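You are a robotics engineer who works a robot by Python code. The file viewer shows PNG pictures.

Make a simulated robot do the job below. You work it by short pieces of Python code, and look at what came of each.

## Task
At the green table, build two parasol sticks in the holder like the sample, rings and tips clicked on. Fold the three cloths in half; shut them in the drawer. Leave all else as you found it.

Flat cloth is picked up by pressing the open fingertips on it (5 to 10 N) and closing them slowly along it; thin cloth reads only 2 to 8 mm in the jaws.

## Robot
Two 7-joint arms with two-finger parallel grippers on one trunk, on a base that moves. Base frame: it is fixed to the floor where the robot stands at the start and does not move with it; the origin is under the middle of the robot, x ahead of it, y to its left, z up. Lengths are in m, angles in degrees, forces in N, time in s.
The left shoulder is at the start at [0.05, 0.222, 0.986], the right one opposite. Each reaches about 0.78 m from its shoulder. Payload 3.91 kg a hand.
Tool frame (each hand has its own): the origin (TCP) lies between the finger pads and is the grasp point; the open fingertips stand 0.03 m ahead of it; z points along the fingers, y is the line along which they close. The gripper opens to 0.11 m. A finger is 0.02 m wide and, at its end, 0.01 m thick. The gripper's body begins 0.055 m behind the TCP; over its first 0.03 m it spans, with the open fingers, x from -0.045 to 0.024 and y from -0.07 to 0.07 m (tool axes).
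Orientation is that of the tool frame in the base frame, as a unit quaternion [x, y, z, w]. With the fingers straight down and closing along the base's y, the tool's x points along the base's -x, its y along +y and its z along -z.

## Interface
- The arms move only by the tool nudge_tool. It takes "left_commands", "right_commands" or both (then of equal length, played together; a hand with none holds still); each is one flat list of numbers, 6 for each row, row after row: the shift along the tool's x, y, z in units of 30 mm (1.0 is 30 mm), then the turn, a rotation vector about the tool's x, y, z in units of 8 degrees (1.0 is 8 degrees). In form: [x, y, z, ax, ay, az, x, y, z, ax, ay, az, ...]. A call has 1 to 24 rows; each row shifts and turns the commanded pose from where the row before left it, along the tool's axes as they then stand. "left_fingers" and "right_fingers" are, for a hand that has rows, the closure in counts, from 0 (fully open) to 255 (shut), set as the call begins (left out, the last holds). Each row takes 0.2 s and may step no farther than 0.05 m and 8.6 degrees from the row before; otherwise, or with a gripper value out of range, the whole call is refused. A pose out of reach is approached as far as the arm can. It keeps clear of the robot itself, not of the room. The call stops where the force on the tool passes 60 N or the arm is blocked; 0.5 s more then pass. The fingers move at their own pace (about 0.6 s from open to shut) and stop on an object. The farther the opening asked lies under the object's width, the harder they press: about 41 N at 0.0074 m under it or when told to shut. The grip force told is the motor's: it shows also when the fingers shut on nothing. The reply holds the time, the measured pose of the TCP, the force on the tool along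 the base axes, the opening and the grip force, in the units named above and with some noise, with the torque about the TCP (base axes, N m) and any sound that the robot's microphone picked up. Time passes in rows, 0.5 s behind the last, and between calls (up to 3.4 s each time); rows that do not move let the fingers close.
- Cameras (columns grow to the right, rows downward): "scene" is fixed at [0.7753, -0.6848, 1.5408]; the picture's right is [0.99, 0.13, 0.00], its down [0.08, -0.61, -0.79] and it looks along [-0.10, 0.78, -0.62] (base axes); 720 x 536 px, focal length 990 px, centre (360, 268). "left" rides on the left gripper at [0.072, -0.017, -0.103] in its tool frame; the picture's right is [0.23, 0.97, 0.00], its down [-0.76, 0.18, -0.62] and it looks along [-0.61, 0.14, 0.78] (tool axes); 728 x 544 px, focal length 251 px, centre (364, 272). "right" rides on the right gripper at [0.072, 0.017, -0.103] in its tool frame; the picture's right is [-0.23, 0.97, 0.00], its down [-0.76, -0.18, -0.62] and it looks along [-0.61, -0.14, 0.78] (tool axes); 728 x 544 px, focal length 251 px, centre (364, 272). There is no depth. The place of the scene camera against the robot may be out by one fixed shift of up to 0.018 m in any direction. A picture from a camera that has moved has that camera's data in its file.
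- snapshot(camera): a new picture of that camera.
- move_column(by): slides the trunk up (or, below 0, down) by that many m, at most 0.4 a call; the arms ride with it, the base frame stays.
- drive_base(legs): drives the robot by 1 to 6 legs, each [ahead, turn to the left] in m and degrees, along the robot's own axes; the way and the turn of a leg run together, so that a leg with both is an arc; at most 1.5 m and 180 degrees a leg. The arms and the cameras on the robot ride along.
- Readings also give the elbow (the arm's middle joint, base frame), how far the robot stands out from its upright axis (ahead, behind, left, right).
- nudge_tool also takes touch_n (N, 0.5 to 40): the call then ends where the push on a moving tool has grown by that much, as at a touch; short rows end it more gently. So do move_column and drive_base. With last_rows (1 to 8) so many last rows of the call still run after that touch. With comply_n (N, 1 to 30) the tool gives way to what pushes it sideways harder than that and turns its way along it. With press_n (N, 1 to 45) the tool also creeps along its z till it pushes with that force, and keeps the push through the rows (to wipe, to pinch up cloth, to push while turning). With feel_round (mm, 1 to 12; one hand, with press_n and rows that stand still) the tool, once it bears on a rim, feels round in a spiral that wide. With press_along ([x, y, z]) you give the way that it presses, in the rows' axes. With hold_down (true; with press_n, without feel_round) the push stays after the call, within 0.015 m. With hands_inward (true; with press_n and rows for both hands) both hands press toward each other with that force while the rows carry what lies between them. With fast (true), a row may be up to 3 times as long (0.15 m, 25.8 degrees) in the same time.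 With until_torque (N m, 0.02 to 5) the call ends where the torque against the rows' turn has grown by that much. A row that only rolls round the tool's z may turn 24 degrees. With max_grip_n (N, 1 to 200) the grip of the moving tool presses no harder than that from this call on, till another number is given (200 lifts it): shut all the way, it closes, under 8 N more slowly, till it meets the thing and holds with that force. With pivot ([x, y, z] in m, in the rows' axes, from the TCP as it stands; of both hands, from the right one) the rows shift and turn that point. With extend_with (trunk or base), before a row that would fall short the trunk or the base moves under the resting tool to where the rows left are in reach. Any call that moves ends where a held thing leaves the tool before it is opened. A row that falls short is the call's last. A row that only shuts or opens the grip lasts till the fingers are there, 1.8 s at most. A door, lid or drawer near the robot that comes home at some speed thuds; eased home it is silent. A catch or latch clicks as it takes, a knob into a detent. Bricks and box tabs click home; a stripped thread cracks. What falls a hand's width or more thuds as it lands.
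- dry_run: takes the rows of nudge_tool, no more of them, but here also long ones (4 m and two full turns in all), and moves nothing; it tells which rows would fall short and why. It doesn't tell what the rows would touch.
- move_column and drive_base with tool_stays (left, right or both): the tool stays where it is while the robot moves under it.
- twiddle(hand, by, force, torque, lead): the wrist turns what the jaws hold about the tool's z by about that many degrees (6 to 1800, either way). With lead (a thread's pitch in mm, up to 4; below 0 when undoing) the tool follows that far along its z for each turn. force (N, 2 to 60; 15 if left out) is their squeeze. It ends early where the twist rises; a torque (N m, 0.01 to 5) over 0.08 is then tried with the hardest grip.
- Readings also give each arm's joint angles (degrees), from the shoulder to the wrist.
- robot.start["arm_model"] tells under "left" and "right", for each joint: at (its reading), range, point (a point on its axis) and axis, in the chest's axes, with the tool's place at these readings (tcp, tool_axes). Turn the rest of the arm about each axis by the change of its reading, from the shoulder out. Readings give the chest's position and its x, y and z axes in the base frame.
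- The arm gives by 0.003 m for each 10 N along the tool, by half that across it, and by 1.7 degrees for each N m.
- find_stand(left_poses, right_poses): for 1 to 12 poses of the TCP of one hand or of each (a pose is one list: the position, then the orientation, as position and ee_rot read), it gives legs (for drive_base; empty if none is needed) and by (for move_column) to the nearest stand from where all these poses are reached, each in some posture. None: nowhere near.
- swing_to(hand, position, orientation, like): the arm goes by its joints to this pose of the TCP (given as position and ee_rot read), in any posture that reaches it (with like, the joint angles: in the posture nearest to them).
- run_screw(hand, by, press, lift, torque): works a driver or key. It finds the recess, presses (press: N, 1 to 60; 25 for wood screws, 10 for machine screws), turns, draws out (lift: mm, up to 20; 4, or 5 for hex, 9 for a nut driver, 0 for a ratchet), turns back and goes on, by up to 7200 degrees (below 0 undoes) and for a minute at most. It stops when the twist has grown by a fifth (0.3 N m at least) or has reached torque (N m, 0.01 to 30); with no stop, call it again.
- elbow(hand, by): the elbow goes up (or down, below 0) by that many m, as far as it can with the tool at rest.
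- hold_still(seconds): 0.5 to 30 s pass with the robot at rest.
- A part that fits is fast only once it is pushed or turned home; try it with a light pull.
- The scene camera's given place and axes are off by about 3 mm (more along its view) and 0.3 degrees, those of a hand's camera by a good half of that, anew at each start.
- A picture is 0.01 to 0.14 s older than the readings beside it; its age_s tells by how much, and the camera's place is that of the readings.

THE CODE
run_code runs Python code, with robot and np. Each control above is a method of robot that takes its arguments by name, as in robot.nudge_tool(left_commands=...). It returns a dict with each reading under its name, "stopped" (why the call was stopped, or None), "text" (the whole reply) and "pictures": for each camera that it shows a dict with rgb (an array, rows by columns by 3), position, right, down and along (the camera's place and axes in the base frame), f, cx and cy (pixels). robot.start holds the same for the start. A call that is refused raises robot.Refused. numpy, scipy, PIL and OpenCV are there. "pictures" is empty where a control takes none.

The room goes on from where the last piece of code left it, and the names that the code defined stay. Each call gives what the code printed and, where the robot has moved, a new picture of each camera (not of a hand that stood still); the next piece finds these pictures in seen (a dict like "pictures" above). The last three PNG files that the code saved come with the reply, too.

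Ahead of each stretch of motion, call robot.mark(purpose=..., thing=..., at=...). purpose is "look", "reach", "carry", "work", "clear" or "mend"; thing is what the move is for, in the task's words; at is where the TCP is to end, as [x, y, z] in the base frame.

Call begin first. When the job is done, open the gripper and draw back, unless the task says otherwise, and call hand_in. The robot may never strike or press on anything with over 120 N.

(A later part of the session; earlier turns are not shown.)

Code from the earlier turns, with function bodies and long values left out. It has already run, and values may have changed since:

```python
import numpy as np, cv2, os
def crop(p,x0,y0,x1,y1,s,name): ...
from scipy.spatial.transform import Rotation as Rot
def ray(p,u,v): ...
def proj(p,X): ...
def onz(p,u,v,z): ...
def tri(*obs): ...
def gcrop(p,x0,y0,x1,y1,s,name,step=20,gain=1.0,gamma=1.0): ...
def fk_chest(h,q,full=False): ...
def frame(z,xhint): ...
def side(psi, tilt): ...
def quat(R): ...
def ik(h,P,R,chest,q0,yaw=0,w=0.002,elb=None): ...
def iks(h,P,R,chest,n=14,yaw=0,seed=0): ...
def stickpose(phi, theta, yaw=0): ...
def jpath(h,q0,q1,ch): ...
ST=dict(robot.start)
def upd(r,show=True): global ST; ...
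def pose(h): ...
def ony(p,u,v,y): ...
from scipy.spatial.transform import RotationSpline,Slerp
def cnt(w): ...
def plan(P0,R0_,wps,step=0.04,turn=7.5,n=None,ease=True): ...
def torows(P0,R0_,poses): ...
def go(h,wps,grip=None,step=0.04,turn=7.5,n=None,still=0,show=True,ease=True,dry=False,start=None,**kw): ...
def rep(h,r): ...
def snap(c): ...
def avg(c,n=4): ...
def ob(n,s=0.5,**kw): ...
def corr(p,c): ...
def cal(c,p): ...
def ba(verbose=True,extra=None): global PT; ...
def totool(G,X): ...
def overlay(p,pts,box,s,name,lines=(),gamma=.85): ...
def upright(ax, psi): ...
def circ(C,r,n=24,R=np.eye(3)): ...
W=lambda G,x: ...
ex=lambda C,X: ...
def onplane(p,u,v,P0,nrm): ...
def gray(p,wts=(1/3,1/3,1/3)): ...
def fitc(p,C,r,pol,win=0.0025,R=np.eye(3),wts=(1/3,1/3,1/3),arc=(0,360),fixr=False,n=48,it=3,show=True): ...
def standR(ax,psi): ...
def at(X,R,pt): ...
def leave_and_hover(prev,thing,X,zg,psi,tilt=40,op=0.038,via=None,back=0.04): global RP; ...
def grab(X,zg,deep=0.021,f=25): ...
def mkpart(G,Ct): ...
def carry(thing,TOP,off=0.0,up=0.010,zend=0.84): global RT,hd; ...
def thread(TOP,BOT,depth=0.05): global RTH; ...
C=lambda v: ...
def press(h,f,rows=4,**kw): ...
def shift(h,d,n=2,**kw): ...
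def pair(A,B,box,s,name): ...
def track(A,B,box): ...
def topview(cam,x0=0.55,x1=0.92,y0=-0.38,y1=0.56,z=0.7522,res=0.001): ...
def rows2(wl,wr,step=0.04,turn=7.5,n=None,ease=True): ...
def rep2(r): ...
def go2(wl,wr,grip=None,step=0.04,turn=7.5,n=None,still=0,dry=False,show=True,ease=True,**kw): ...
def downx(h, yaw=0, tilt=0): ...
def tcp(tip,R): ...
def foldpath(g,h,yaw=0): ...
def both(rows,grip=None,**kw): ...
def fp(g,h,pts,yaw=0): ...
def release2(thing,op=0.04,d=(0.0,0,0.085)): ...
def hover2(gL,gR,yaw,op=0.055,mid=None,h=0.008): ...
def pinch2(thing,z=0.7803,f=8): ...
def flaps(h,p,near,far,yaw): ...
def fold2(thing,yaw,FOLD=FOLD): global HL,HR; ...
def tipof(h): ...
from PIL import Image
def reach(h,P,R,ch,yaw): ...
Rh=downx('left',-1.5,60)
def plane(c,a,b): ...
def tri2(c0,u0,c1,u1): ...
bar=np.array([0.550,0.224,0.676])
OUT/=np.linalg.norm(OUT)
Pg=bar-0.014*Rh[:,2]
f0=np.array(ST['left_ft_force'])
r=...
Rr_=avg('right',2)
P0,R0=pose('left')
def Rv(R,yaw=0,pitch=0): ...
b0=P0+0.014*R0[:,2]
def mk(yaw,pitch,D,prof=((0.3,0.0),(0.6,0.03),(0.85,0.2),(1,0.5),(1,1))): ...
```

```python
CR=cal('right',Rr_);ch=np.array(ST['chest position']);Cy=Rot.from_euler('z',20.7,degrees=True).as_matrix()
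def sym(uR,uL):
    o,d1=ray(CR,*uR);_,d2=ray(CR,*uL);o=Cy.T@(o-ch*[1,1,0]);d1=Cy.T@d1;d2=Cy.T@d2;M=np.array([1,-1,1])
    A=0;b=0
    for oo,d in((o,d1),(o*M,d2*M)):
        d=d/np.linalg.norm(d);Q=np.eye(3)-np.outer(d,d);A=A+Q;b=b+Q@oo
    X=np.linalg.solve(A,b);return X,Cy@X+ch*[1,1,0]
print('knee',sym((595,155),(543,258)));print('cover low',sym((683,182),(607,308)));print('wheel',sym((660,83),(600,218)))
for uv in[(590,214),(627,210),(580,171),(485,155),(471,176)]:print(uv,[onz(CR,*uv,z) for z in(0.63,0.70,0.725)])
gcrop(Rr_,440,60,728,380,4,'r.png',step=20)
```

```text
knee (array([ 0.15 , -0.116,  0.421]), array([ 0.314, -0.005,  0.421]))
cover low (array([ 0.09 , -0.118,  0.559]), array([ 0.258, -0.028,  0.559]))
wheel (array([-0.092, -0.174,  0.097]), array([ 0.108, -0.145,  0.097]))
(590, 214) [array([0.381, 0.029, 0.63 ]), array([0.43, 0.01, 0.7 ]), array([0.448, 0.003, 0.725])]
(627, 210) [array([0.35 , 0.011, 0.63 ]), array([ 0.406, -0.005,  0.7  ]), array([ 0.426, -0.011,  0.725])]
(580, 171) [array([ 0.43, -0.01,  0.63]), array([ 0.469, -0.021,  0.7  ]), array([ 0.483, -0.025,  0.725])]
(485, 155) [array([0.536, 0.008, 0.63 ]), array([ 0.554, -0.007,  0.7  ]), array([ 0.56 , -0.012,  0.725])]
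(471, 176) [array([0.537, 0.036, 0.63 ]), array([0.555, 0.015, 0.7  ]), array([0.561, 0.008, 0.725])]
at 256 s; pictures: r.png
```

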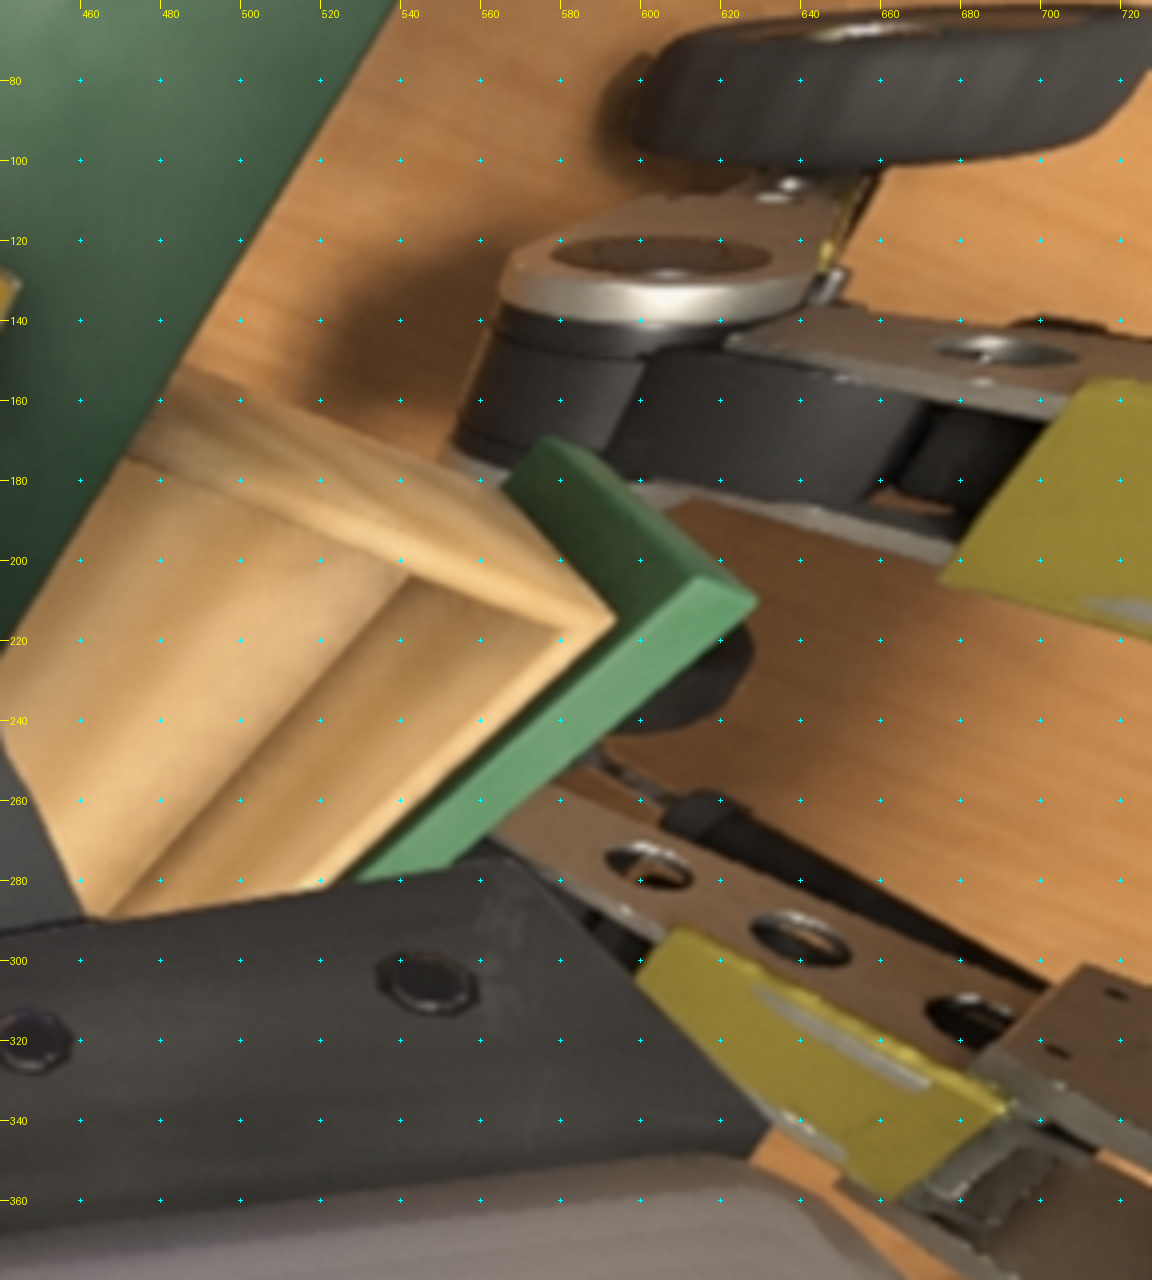

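```python
wp=mk(-27,13,0.085,prof=((0.3,-0.03),(0.6,-0.03),(0.85,0.12),(1,0.45),(1,1)))
o=go('left',wp,n=13,dry=True)
if 'every row' in o['text']:
    robot.mark(purpose='work',thing='drawer',at=list(wp[-1][0]))
    r=go('left',wp,n=13)
Rr_=avg('right',3);gcrop(Rr_,400,60,728,380,4,'r.png',step=20)
```

```text
13 rows every row is in reach
time: 259.1 | left_position: [0.2987, 0.2364, 0.6847] | left_ee_rot: [0.7, 0.558, 0.131, 0.426] | left_ft_force: [15.4, -0.1, -7.5] | left_torque: [-0.15, -0.13, 0.33] | left_width: 0.0117 | left_gripper_force: 41.4 | left_joint angles: [49.3, 64.8, -124.2, 133.6, -45.1, -34.5, 18.4] | left_elbow: [0.1, 0.556, 0.952] | left joints allow a turn about the tool's z of: [180.0, -100.0] | chest position: [0.1323, 0.05, 1.0527]
at 259 s; pictures: scene, left, r.png
```

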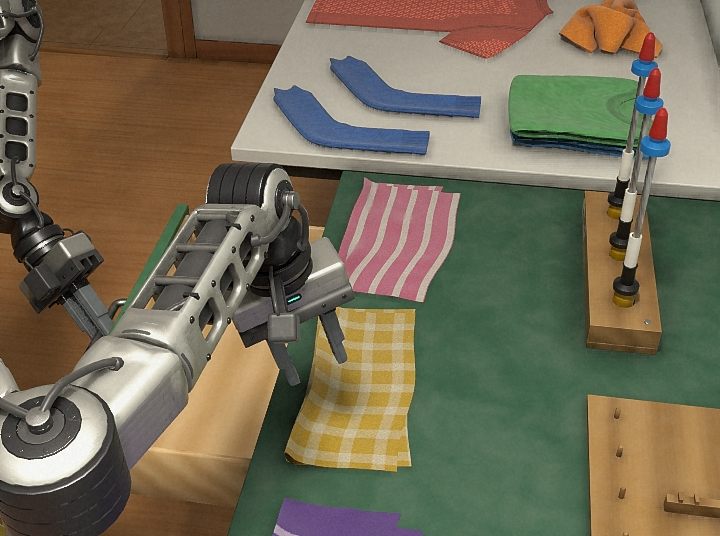

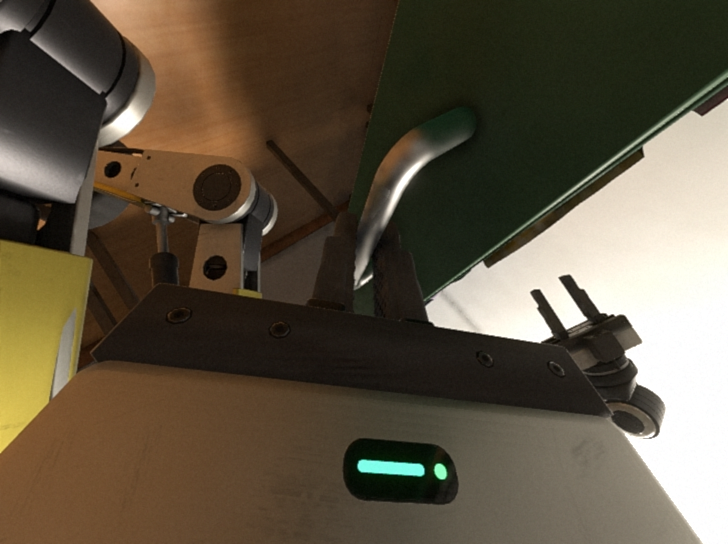

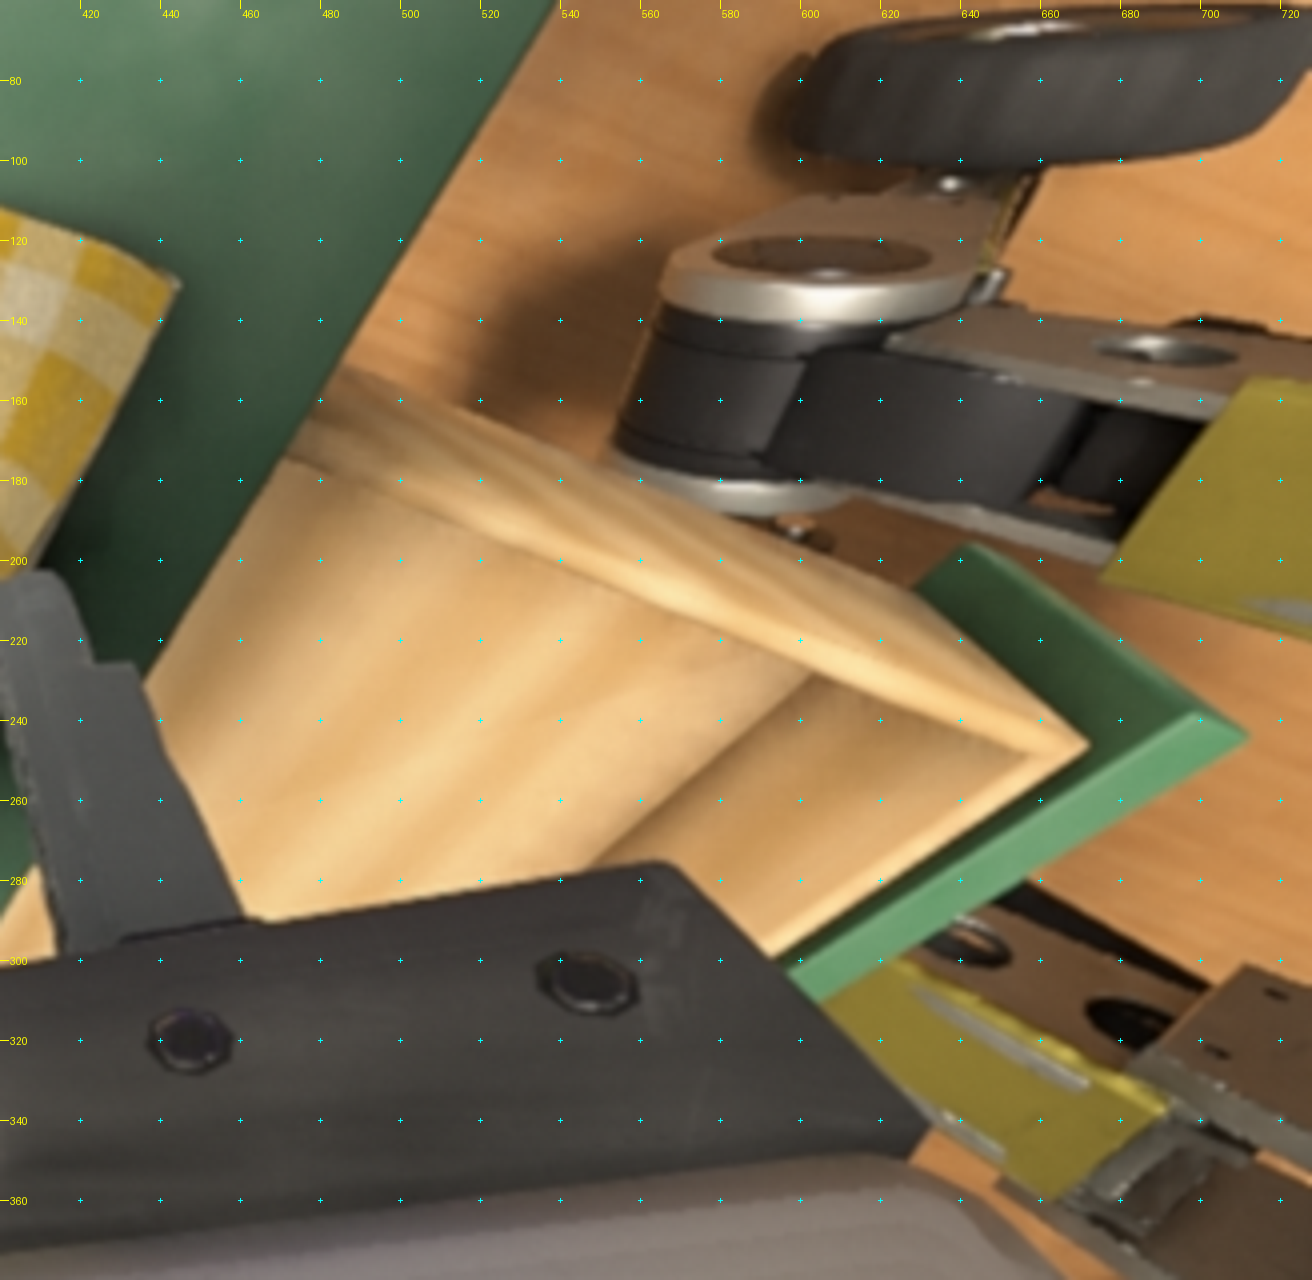

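```python
CR2=cal('right',Rr_)
a=onz(CR,629,210,0.725);b=onz(CR2,712,243.5,0.725);print('panel corner',a,b,b-a)
for z in(0.70,0.71,0.715,0.72):print(z,'box outer',onz(CR2,672,246,z),'inner',onz(CR2,656,248,z),'shift',onz(CR2,672,246,z)-onz(CR,594,215,z))
for z in(0.63,0.64,0.65,0.66):print(z,'floor line',onz(CR2,603,229,z),onz(CR2,546,276,z),'shift',onz(CR2,603,229,z)[0]-onz(CR,542,204,z)[0])
S=avg('scene',4);CS=cal('scene',S)
print('far side wall top',onz(CS,318,227,0.715),onz(CS,318,236,0.715),'panel far corner',onz(CS,183,205,0.725))
gcrop(S,320,160,480,320,8,'p.png',step=10)
```

```text
panel corner [ 0.424 -0.011  0.725] [ 0.344 -0.009  0.725] [-0.081  0.002  0.   ]
0.7 box outer [0.34  0.011 0.7  ] inner [0.35  0.018 0.7  ] shift [-0.086  0.002  0.   ]
0.71 box outer [0.351 0.008 0.71 ] inner [0.36  0.015 0.71 ] shift [-0.083  0.002  0.   ]
0.715 box outer [0.356 0.007 0.715] inner [0.365 0.013 0.715] shift [-0.082  0.002  0.   ]
0.72 box outer [0.361 0.005 0.72 ] inner [0.37  0.012 0.72 ] shift [-0.08   0.002  0.   ]
0.63 floor line [0.352 0.04  0.63 ] [0.357 0.133 0.63 ] shift -0.08662915336545363
0.64 floor line [0.36  0.037 0.64 ] [0.364 0.127 0.64 ] shift -0.08412342059058014
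0.65 floor line [0.368 0.034 0.65 ] [0.372 0.122 0.65 ] shift -0.08161768781570666
0.66 floor line [0.376 0.031 0.66 ] [0.38  0.116 0.66 ] shift -0.07911195504083313
far side wall top [0.56  0.441 0.715] [0.563 0.42  0.715] panel far corner [0.359 0.457 0.725]
at 259 s; pictures: p.png
```

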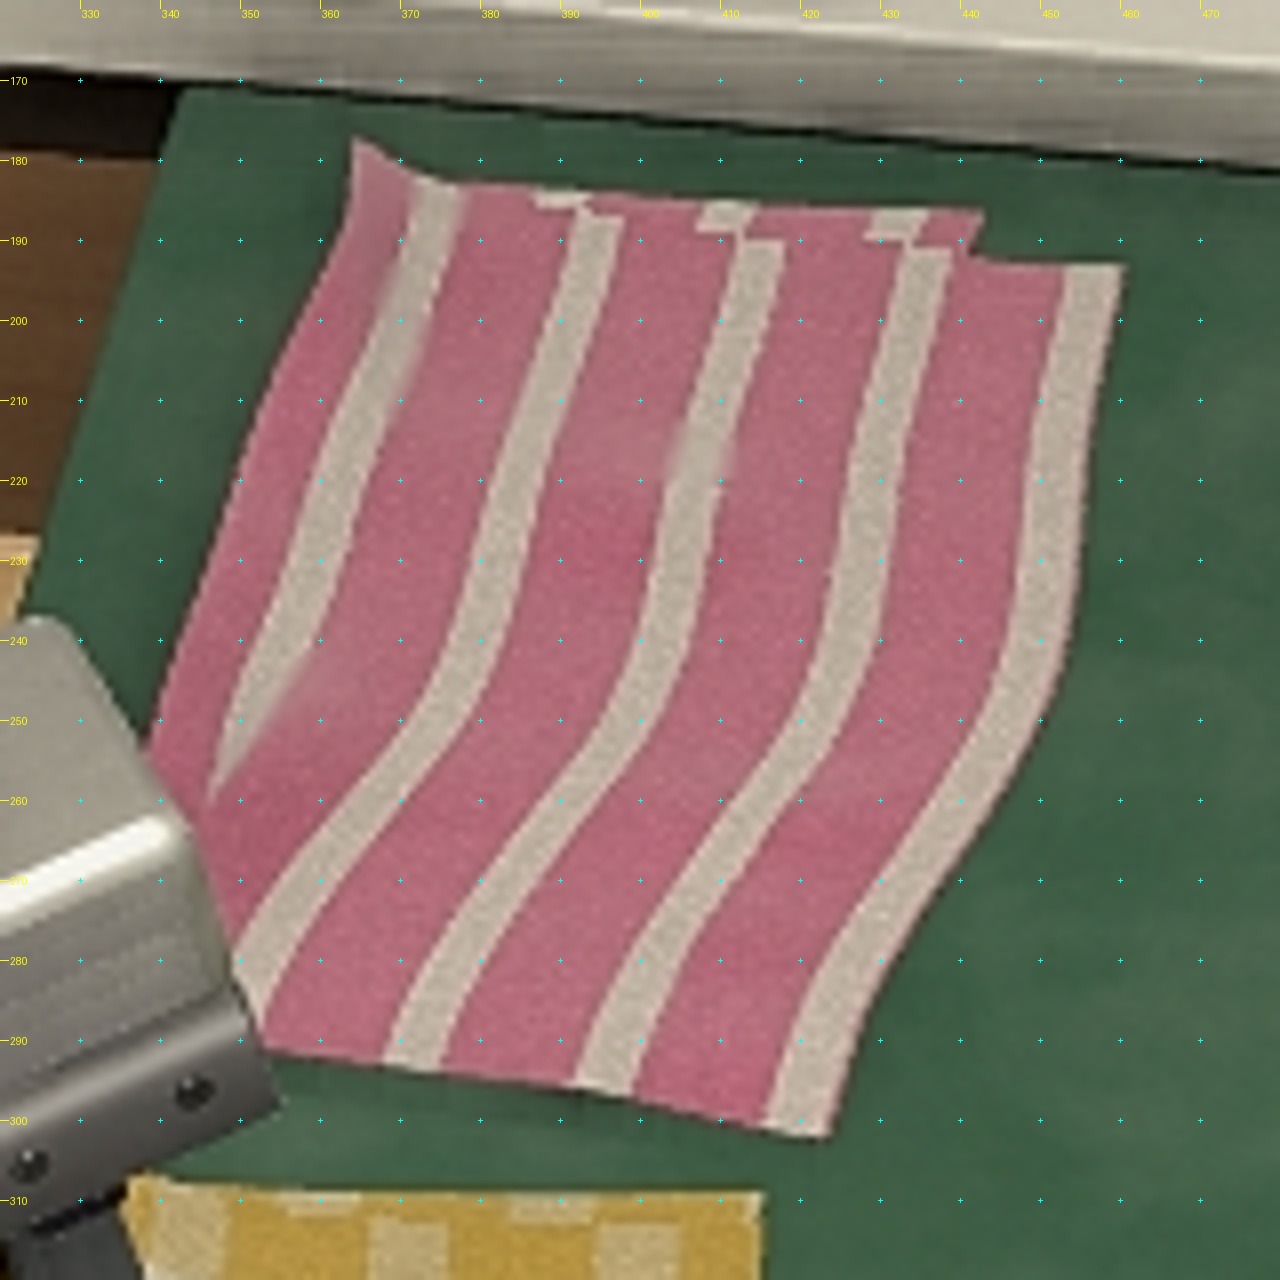

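```python
P0,R0=pose('left');Pr,Rr0=pose('right')
RL=downx('left',-2,2);RR=downx('right',-2,2)
sl=Slerp([0,1],Rot.from_matrix([R0,RL]))
tl=np.array([0.628,0.480,0.815]);tr=np.array([0.618,0.289,0.815])
wl=[(P0-0.028*R0[:,2],R0),((0.285,0.285,0.745),sl(0.12).as_matrix()),((0.335,0.33,0.785),sl(0.35).as_matrix()),((0.45,0.40,0.825),sl(0.7).as_matrix()),((0.59,0.468,0.835),RL),(tl,RL)]
wr=[((0.620,0.15,0.87),downx('right',10,6)),((0.618,0.275,0.84),RR),(tr,RR)]
o=go2(wl,wr,dry=True)
for P,R in plan(P0,R0,wl):print(np.round(P+0.03*R[:,2],3),end=' ')
```

```text
14 rows left hand would fall short: row 3, 4, 5 (row 3: joint 4 at its end (1 is at the shoulder); short by 0.033 m and 4.0 degrees; another posture of the arm reaches the last pose; with extend_with the robot looks for a place from which the rows are in reach)
[0.302 0.231 0.678] [0.301 0.256 0.707] [0.307 0.283 0.733] [0.331 0.306 0.751] [0.358 0.328 0.765] [0.387 0.35  0.777] [0.417 0.37  0.788] [0.448 0.39  0.795] [0.481 0.41  0.799] [0.514 0.429 0.802] [0.547 0.447 0.804] [0.581 0.464 0.805] [0.615 0.476 0.795] [0.629 0.48  0.785]
at 259 s; pictures: scene
```

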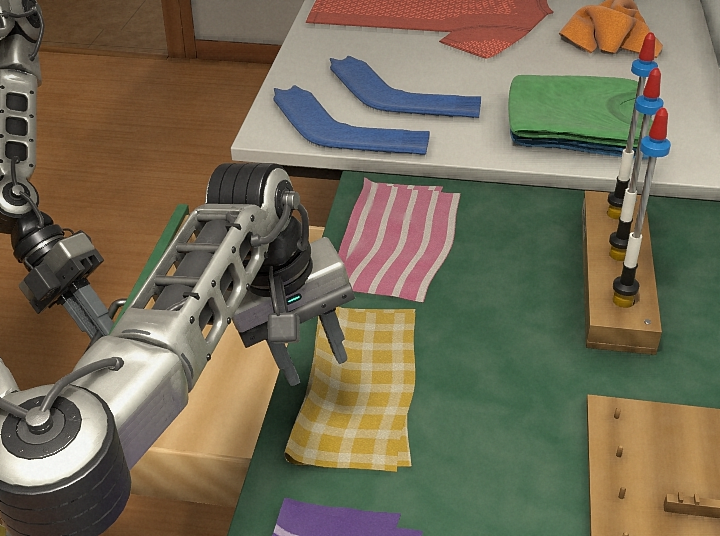

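```python
wl=[(P0-0.03*R0[:,2]+[0,0.004,0],R0),((0.275,0.31,0.725),sl(0.03).as_matrix()),((0.30,0.385,0.765),sl(0.15).as_matrix()),((0.37,0.425,0.80),sl(0.42).as_matrix()),((0.47,0.45,0.825),sl(0.75).as_matrix()),((0.59,0.474,0.835),RL),(tl,RL)]
o=go2(wl,wr,dry=True)
ch=np.array(ST['chest position'])
for P,R in plan(P0,R0,wl):print(np.round(P+0.03*R[:,2],3),round(reach('left',P,R,ch,20.7),3))
```

```text
15 rows left hand would fall short: row 13, 14, 15 (row 13: joint 1, 2 at its end (1 is at the shoulder); short by 0.029 m and 3.0 degrees; another posture of the arm reaches the last pose; with extend_with the robot looks for a place from which the rows are in reach)
[0.304 0.233 0.678] 0.255
[0.296 0.266 0.695] 0.245
[0.294 0.302 0.709] 0.245
[0.301 0.337 0.724] 0.247
[0.315 0.369 0.741] 0.254
[0.339 0.394 0.757] 0.26
[0.369 0.411 0.77 ] 0.277
[0.402 0.424 0.78 ] 0.303
[0.436 0.435 0.789] 0.337
[0.471 0.445 0.795] 0.377
[0.507 0.454 0.799] 0.419
[0.543 0.463 0.803] 0.463
[0.579 0.471 0.805] 0.508
[0.615 0.478 0.795] 0.547
[0.629 0.48  0.785] 0.562
at 259 s; pictures: scene
```

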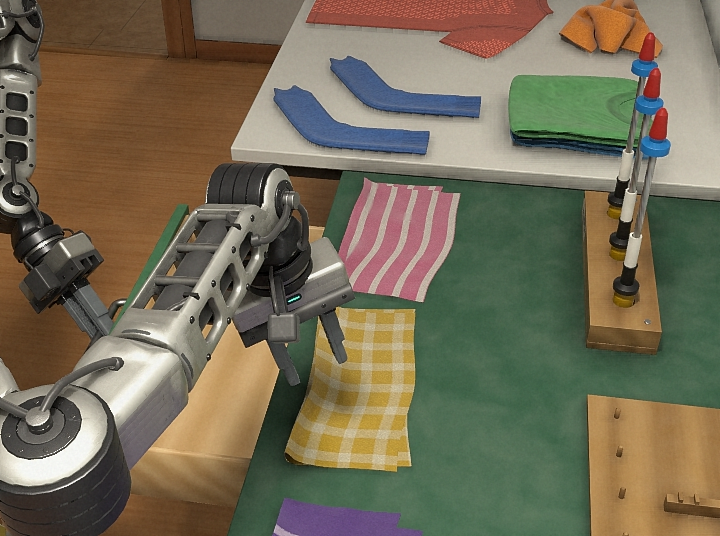

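```python
W0=P0-0.19*R0[:,2]
def byw(Wr,R):return (np.array(Wr)+0.19*R[:,2],R)
Ra=Rv(R0,3,-23);sl2=Slerp([0,1],Rot.from_matrix([Ra,RL]));s2=lambda s:sl2(s).as_matrix()
wl=[(P0-0.033*R0[:,2]+[0,0,-0.002],R0),byw((0.155,0.345,0.820),Ra),byw((0.225,0.365,0.865),s2(0.06)),byw((0.34,0.40,0.935),s2(0.33)),byw((0.49,0.45,1.0),s2(0.72)),((0.605,0.474,0.832),RL),(tl,RL)]
o=go2(wl,wr,dry=True)
q=np.array(ST['left_joint angles'])
for P,R in plan(P0,R0,wl):
    q,e,a,el=ik('left',P,R,ch,q,20.7)
    low=min((P+R@[x,y,-0.055] for x in(-0.045,0.024) for y in(-0.07,0.07)),key=lambda v:v[2])
    print(np.round(P+0.03*R[:,2],3),round(reach('left',P,R,ch,20.7),3),np.round(q),'low corner',low)
```

```text
17 rows every row is in reach
[0.302 0.233 0.677] 0.256 [  49.   70. -125.  136.  -49.  -33.   19.] low corner [0.208 0.293 0.669]
[0.302 0.243 0.701] 0.245 [  47.   75. -125.  138.  -60.  -32.   24.] low corner [0.207 0.303 0.685]
[0.316 0.248 0.724] 0.244 [  46.   76. -123.  139.  -70.  -35.   29.] low corner [0.224 0.306 0.696]
[0.336 0.253 0.745] 0.246 [  47.   76. -122.  138.  -77.  -39.   33.] low corner [0.247 0.31  0.706]
[0.363 0.262 0.765] 0.24 [  51.   76. -119.  140.  -71.  -36.   31.] low corner [0.275 0.319 0.724]
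[0.397 0.274 0.78 ] 0.239 [  59.   76. -117.  140.  -56.  -31.   25.] low corner [0.307 0.331 0.742]
[0.43  0.29  0.787] 0.246 [  73.   74. -120.  138.  -32.  -28.   13.] low corner [0.337 0.346 0.758]
[0.462 0.311 0.79 ] 0.263 [  92.   68. -130.  135.   -7.  -26.    3.] low corner [0.365 0.366 0.774]
[0.491 0.334 0.791] 0.291 [ 109.   59. -141.  129.   11.  -22.   -0.] low corner [0.392 0.387 0.789]
[0.514 0.357 0.793] 0.322 [ 117.   52. -145.  121.   38.  -18.  -16.] low corner [0.414 0.407 0.805]
[0.534 0.381 0.793] 0.356 [ 119.   46. -145.  113.   74.  -19.  -44.] low corner [0.435 0.428 0.819]
[0.552 0.404 0.794] 0.393 [ 115.   45. -138.  104.   95.  -30.  -64.] low corner [0.455 0.447 0.834]
[0.568 0.425 0.796] 0.432 [ 112.   41. -133.   93.  106.  -41.  -74.] low corner [0.476 0.464 0.848]
[0.581 0.446 0.798] 0.47 [ 110.   35. -131.   82.  113.  -51.  -80.] low corner [0.496 0.48  0.863]
[0.594 0.464 0.801] 0.508 [ 107.   29. -129.   68.  118.  -61.  -85.] low corner [0.516 0.494 0.877]
[0.616 0.477 0.797] 0.548 [ 101.   21. -128.   50.  121.  -70.  -92.] low corner [0.542 0.435 0.879]
[0.629 0.48  0.785] 0.562 [  97.   17. -127.   42.  122.  -71.  -96.] low corner [0.555 0.438 0.868]
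at 259 s; pictures: scene
```

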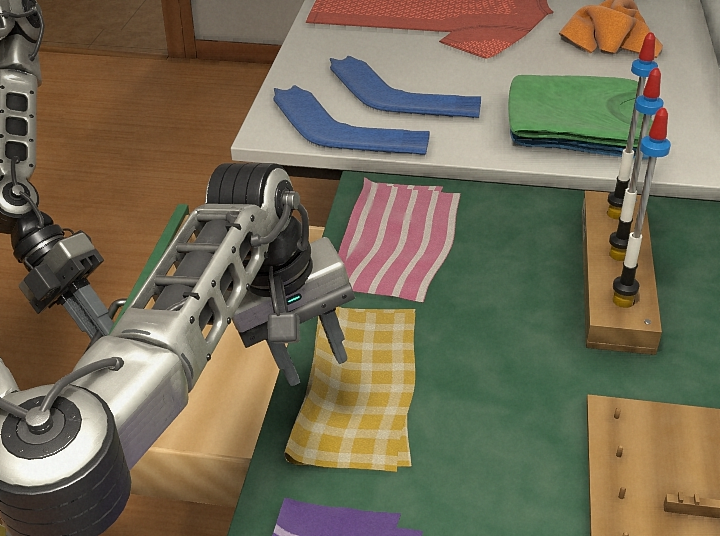

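```python
Ra=Rv(R0,3,-28);sl2=Slerp([0,1],Rot.from_matrix([Ra,RL]))
Pw=P0-0.028*R0[:,2]
wl2=[byw((0.152,0.345,0.818),Ra),byw((0.225,0.365,0.862),s2(0.08)),byw((0.34,0.40,0.935),s2(0.35)),byw((0.49,0.45,1.0),s2(0.73)),((0.605,0.474,0.832),RL),(tl,RL)]
o=go2([(Pw,R0)]+wl2,wr,dry=True)
if 'every row' in o['text']:
    robot.mark(purpose='clear',thing='drawer handle',at=list(Pw))
    r=upd(robot.nudge_tool(left_commands=[0,0,0,0,0,0, 0,0,-0.4,0,0,0, 0,0,-0.4,0,0,0],left_fingers=cnt(0.03)),False);rep('left',r)
    o=go2(wl2,wr,dry=True)
    if 'every row' in o['text']:
        robot.mark(purpose='reach',thing='pink cloth',at=list(tr))
        r=go2(wl2,wr,grip=cnt(0.045))
L=avg('left',3);Rr_=avg('right',3)
gcrop(L,240,60,560,320,4,'l.png',step=20);gcrop(Rr_,200,60,520,320,4,'r.png',step=20)
```

```text
18 rows every row is in reach
time: 261.0 | left_position: [0.2748, 0.2461, 0.7006] | left_ee_rot: [0.702, 0.557, 0.12, 0.427] | left_ft_force: [-0.4, 2.2, -1.5] | left_torque: [-0.27, -0.05, -0.05] | left_width: 0.0304 | left_gripper_force: 0.1 | left_joint angles: [46.2, 72.8, -122.2, 137.5, -47.7, -29.6, 16.8] | left_elbow: [0.064, 0.561, 0.972] | left joints allow a turn about the tool's z of: [170.0, -120.0] | chest position: [0.1316, 0.0501, 1.0524]
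17 rows every row is in reach
time: 265.1
left_position: [0.6288, 0.4784, 0.8152]
left_ft_force: [-0.5, 0.6, 0.5]
left_width: 0.0445
left_gripper_force: 0.0
left_joint angles: [93.9, 18.5, -116.6, 40.6, 112.3, -74.9, -94.2]
left_elbow: [0.341, 0.45, 1.064]
right_position: [0.6179, 0.2887, 0.8148]
right_ft_force: [0.0, -0.3, 1.0]
right_width: 0.0445
right_gripper_force: 0.0
right_joint angles: [81.9, -8.4, -84.3, 43.4, 77.5, -88.4, -15.7]
right_elbow: [0.505, 0.021, 1.014]
robot x, y, heading: [0.1317, 0.0511, 20.7]
chest position: [0.1314, 0.0501, 1.0531]
at 265 s; pictures: scene, right, left, l.png, r.png
```

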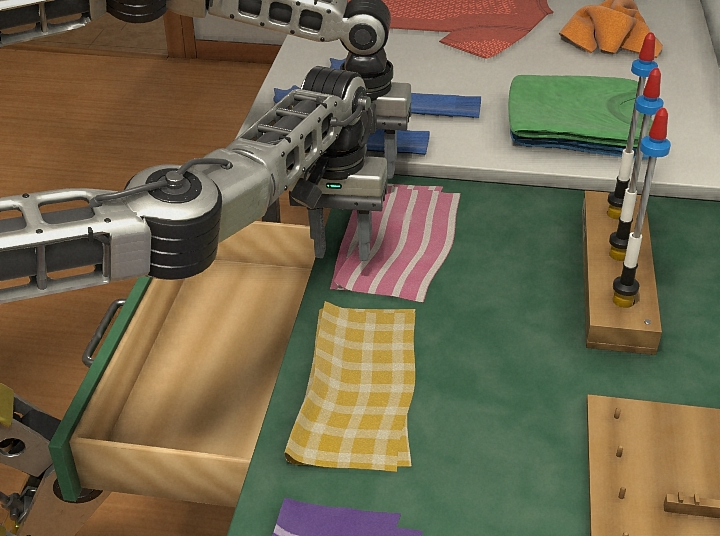

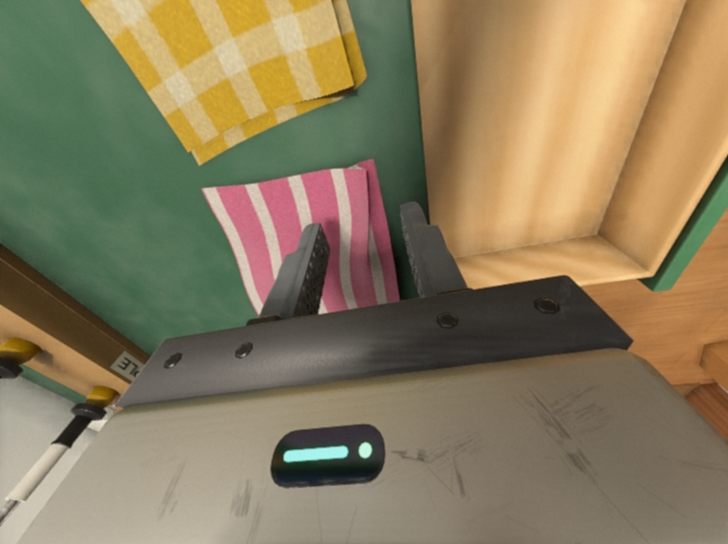

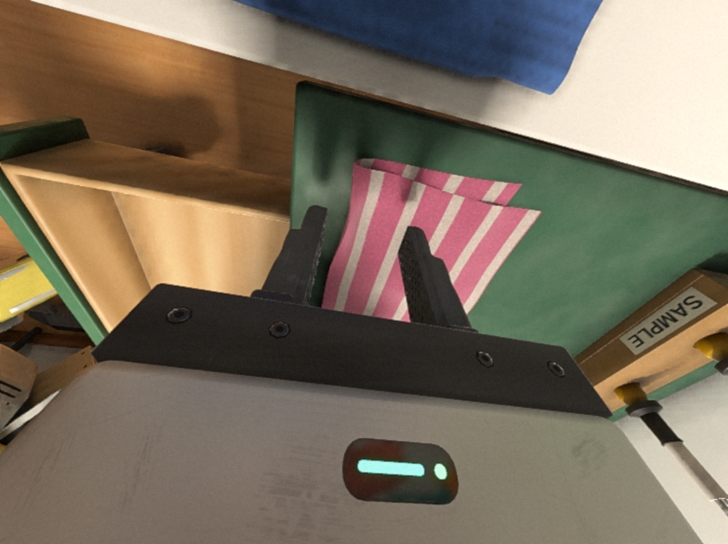

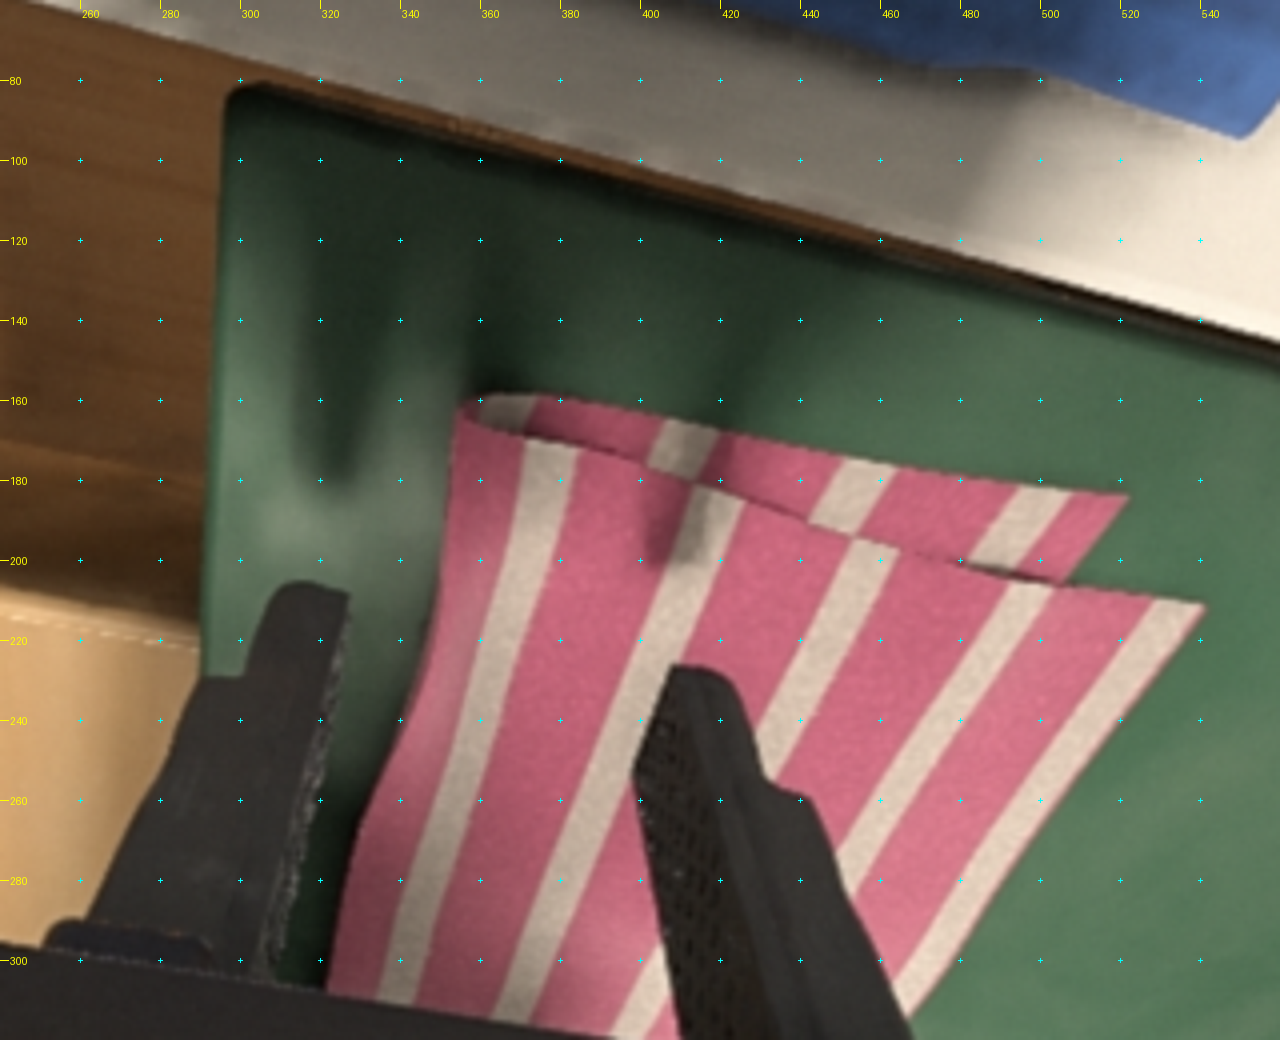

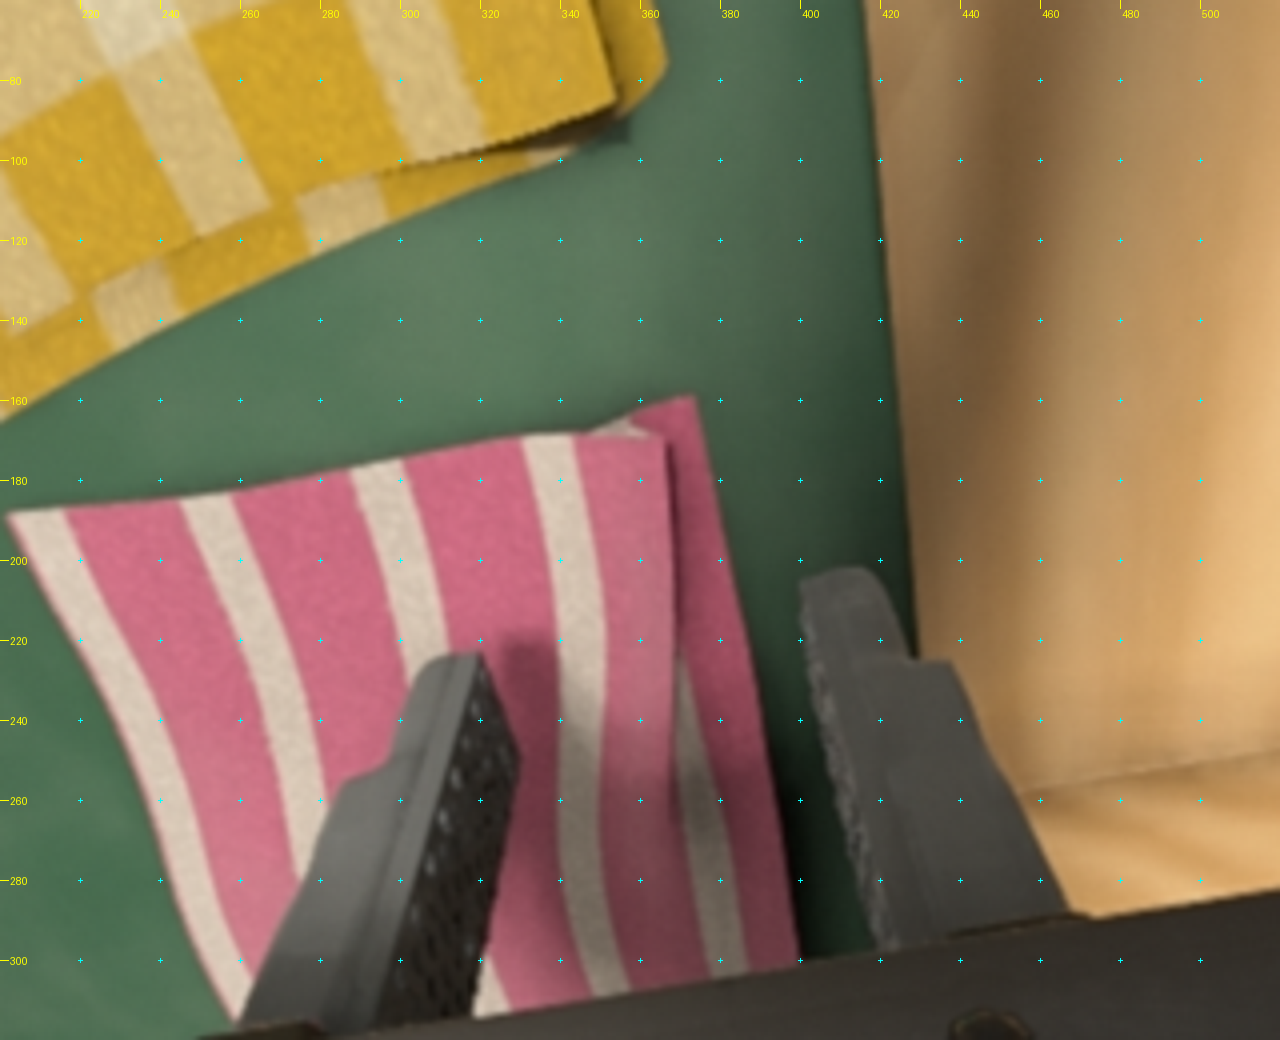

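```python
cR=onz(cal('right',Rr_),383,205,0.757);cL=onz(cal('left',L),349.5,205,0.759);print(cR,cL)
def scoop(thing,sl_,sr_,z=0.7815,f=8,yaw=-2,dl=(0,0),dr=(0,0),nrow=4):
    (pl,Rl),(pr,Rr)=pose('left'),pose('right')
    robot.mark(purpose='reach',thing=thing,at=[pr[0]+dr[0],pr[1]+dr[1],z])
    go2([([pl[0]+dl[0],pl[1]+dl[1],z],None)],[([pr[0]+dr[0],pr[1]+dr[1],z],None)],n=3,show=False)
    r=both(2,press_n=f)
    if min(ST['left_ft_force'][2],ST['right_ft_force'][2])<4.5:r=both(2,press_n=f)
    if min(ST['left_ft_force'][2],ST['right_ft_force'][2])<4.5:print('no contact');return
    fw=np.array([np.cos(np.radians(yaw)),np.sin(np.radians(yaw)),0]);a={}
    for h,s in(('left',sl_),('right',sr_)):
        v=pose(h)[1].T@fw*s/0.03/nrow
        a[h+'_commands']=([float(x) for x in v]+[0.,0.,0.])*nrow+[0.]*12;a[h+'_fingers']=255
    r=upd(robot.nudge_tool(**a,press_n=f,max_grip_n=7.5),False);rep2(r);return r
gR=cR[0]-(tipof('right')[0]-0.0222);gL=cL[0]-0.002-(tipof('left')[0]-0.0222);print(gR,gL)
if 0.004<gR<0.016 and 0.004<gL<0.016:
    r=scoop('pink cloth',0.001,0.018)
    L=avg('left',2);Rr_=avg('right',2)
    gcrop(L,240,60,560,320,4,'l.png',step=20);gcrop(Rr_,200,60,520,320,4,'r.png',step=20)
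```

```text
[0.607 0.289 0.757] [0.621 0.481 0.759]
0.009960958711299317 0.01186723247182353
time: 266.6
left_position: [0.6291, 0.4787, 0.7808]
left_ft_force: [-1.4, 1.4, 9.5]
left_mean force: [-0.92, 1.44, 4.83]
left_width: 0.0449
left_gripper_force: 0.4
left_joint angles: [89.3, 17.1, -115.6, 37.1, 110.8, -72.3, -95.5]
left_elbow: [0.346, 0.444, 1.041]
right_position: [0.6181, 0.2886, 0.7811]
right_ft_force: [1.6, 1.6, 5.2]
right_mean force: [1.03, 1.55, 3.04]
right_width: 0.0445
right_gripper_force: 0.0
right_joint angles: [78.4, -9.5, -85.2, 40.5, 75.5, -85.0, -17.2]
right_elbow: [0.499, 0.025, 0.997]
robot x, y, heading: [0.1318, 0.0511, 20.7]
chest position: [0.1307, 0.0495, 1.0534]
time: 268.8
left_position: [0.6314, 0.4785, 0.7808]
left_ft_force: [1.5, 1.0, 8.2]
left_mean force: [0.2, 0.45, 7.67]
left_width: 0.0175
left_gripper_force: 4.3
left_joint angles: [89.3, 17.0, -115.5, 37.3, 110.4, -71.8, -95.1]
left_elbow: [0.346, 0.443, 1.041]
right_position: [0.6375, 0.288, 0.7812]
right_ft_force: [4.2, 2.6, 7.1]
right_mean force: [1.67, 2.66, 7.28]
right_width: 0.014
right_gripper_force: 1.3
right_joint angles: [78.9, -12.1, -84.5, 32.4, 75.3, -83.8, -22.6]
right_elbow: [0.492, 0.036, 1.0]
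robot x, y, heading: [0.1318, 0.0511, 20.7]
chest position: [0.1308, 0.0496, 1.0531]
at 269 s; pictures: scene, right, left, l.png, r.png
```

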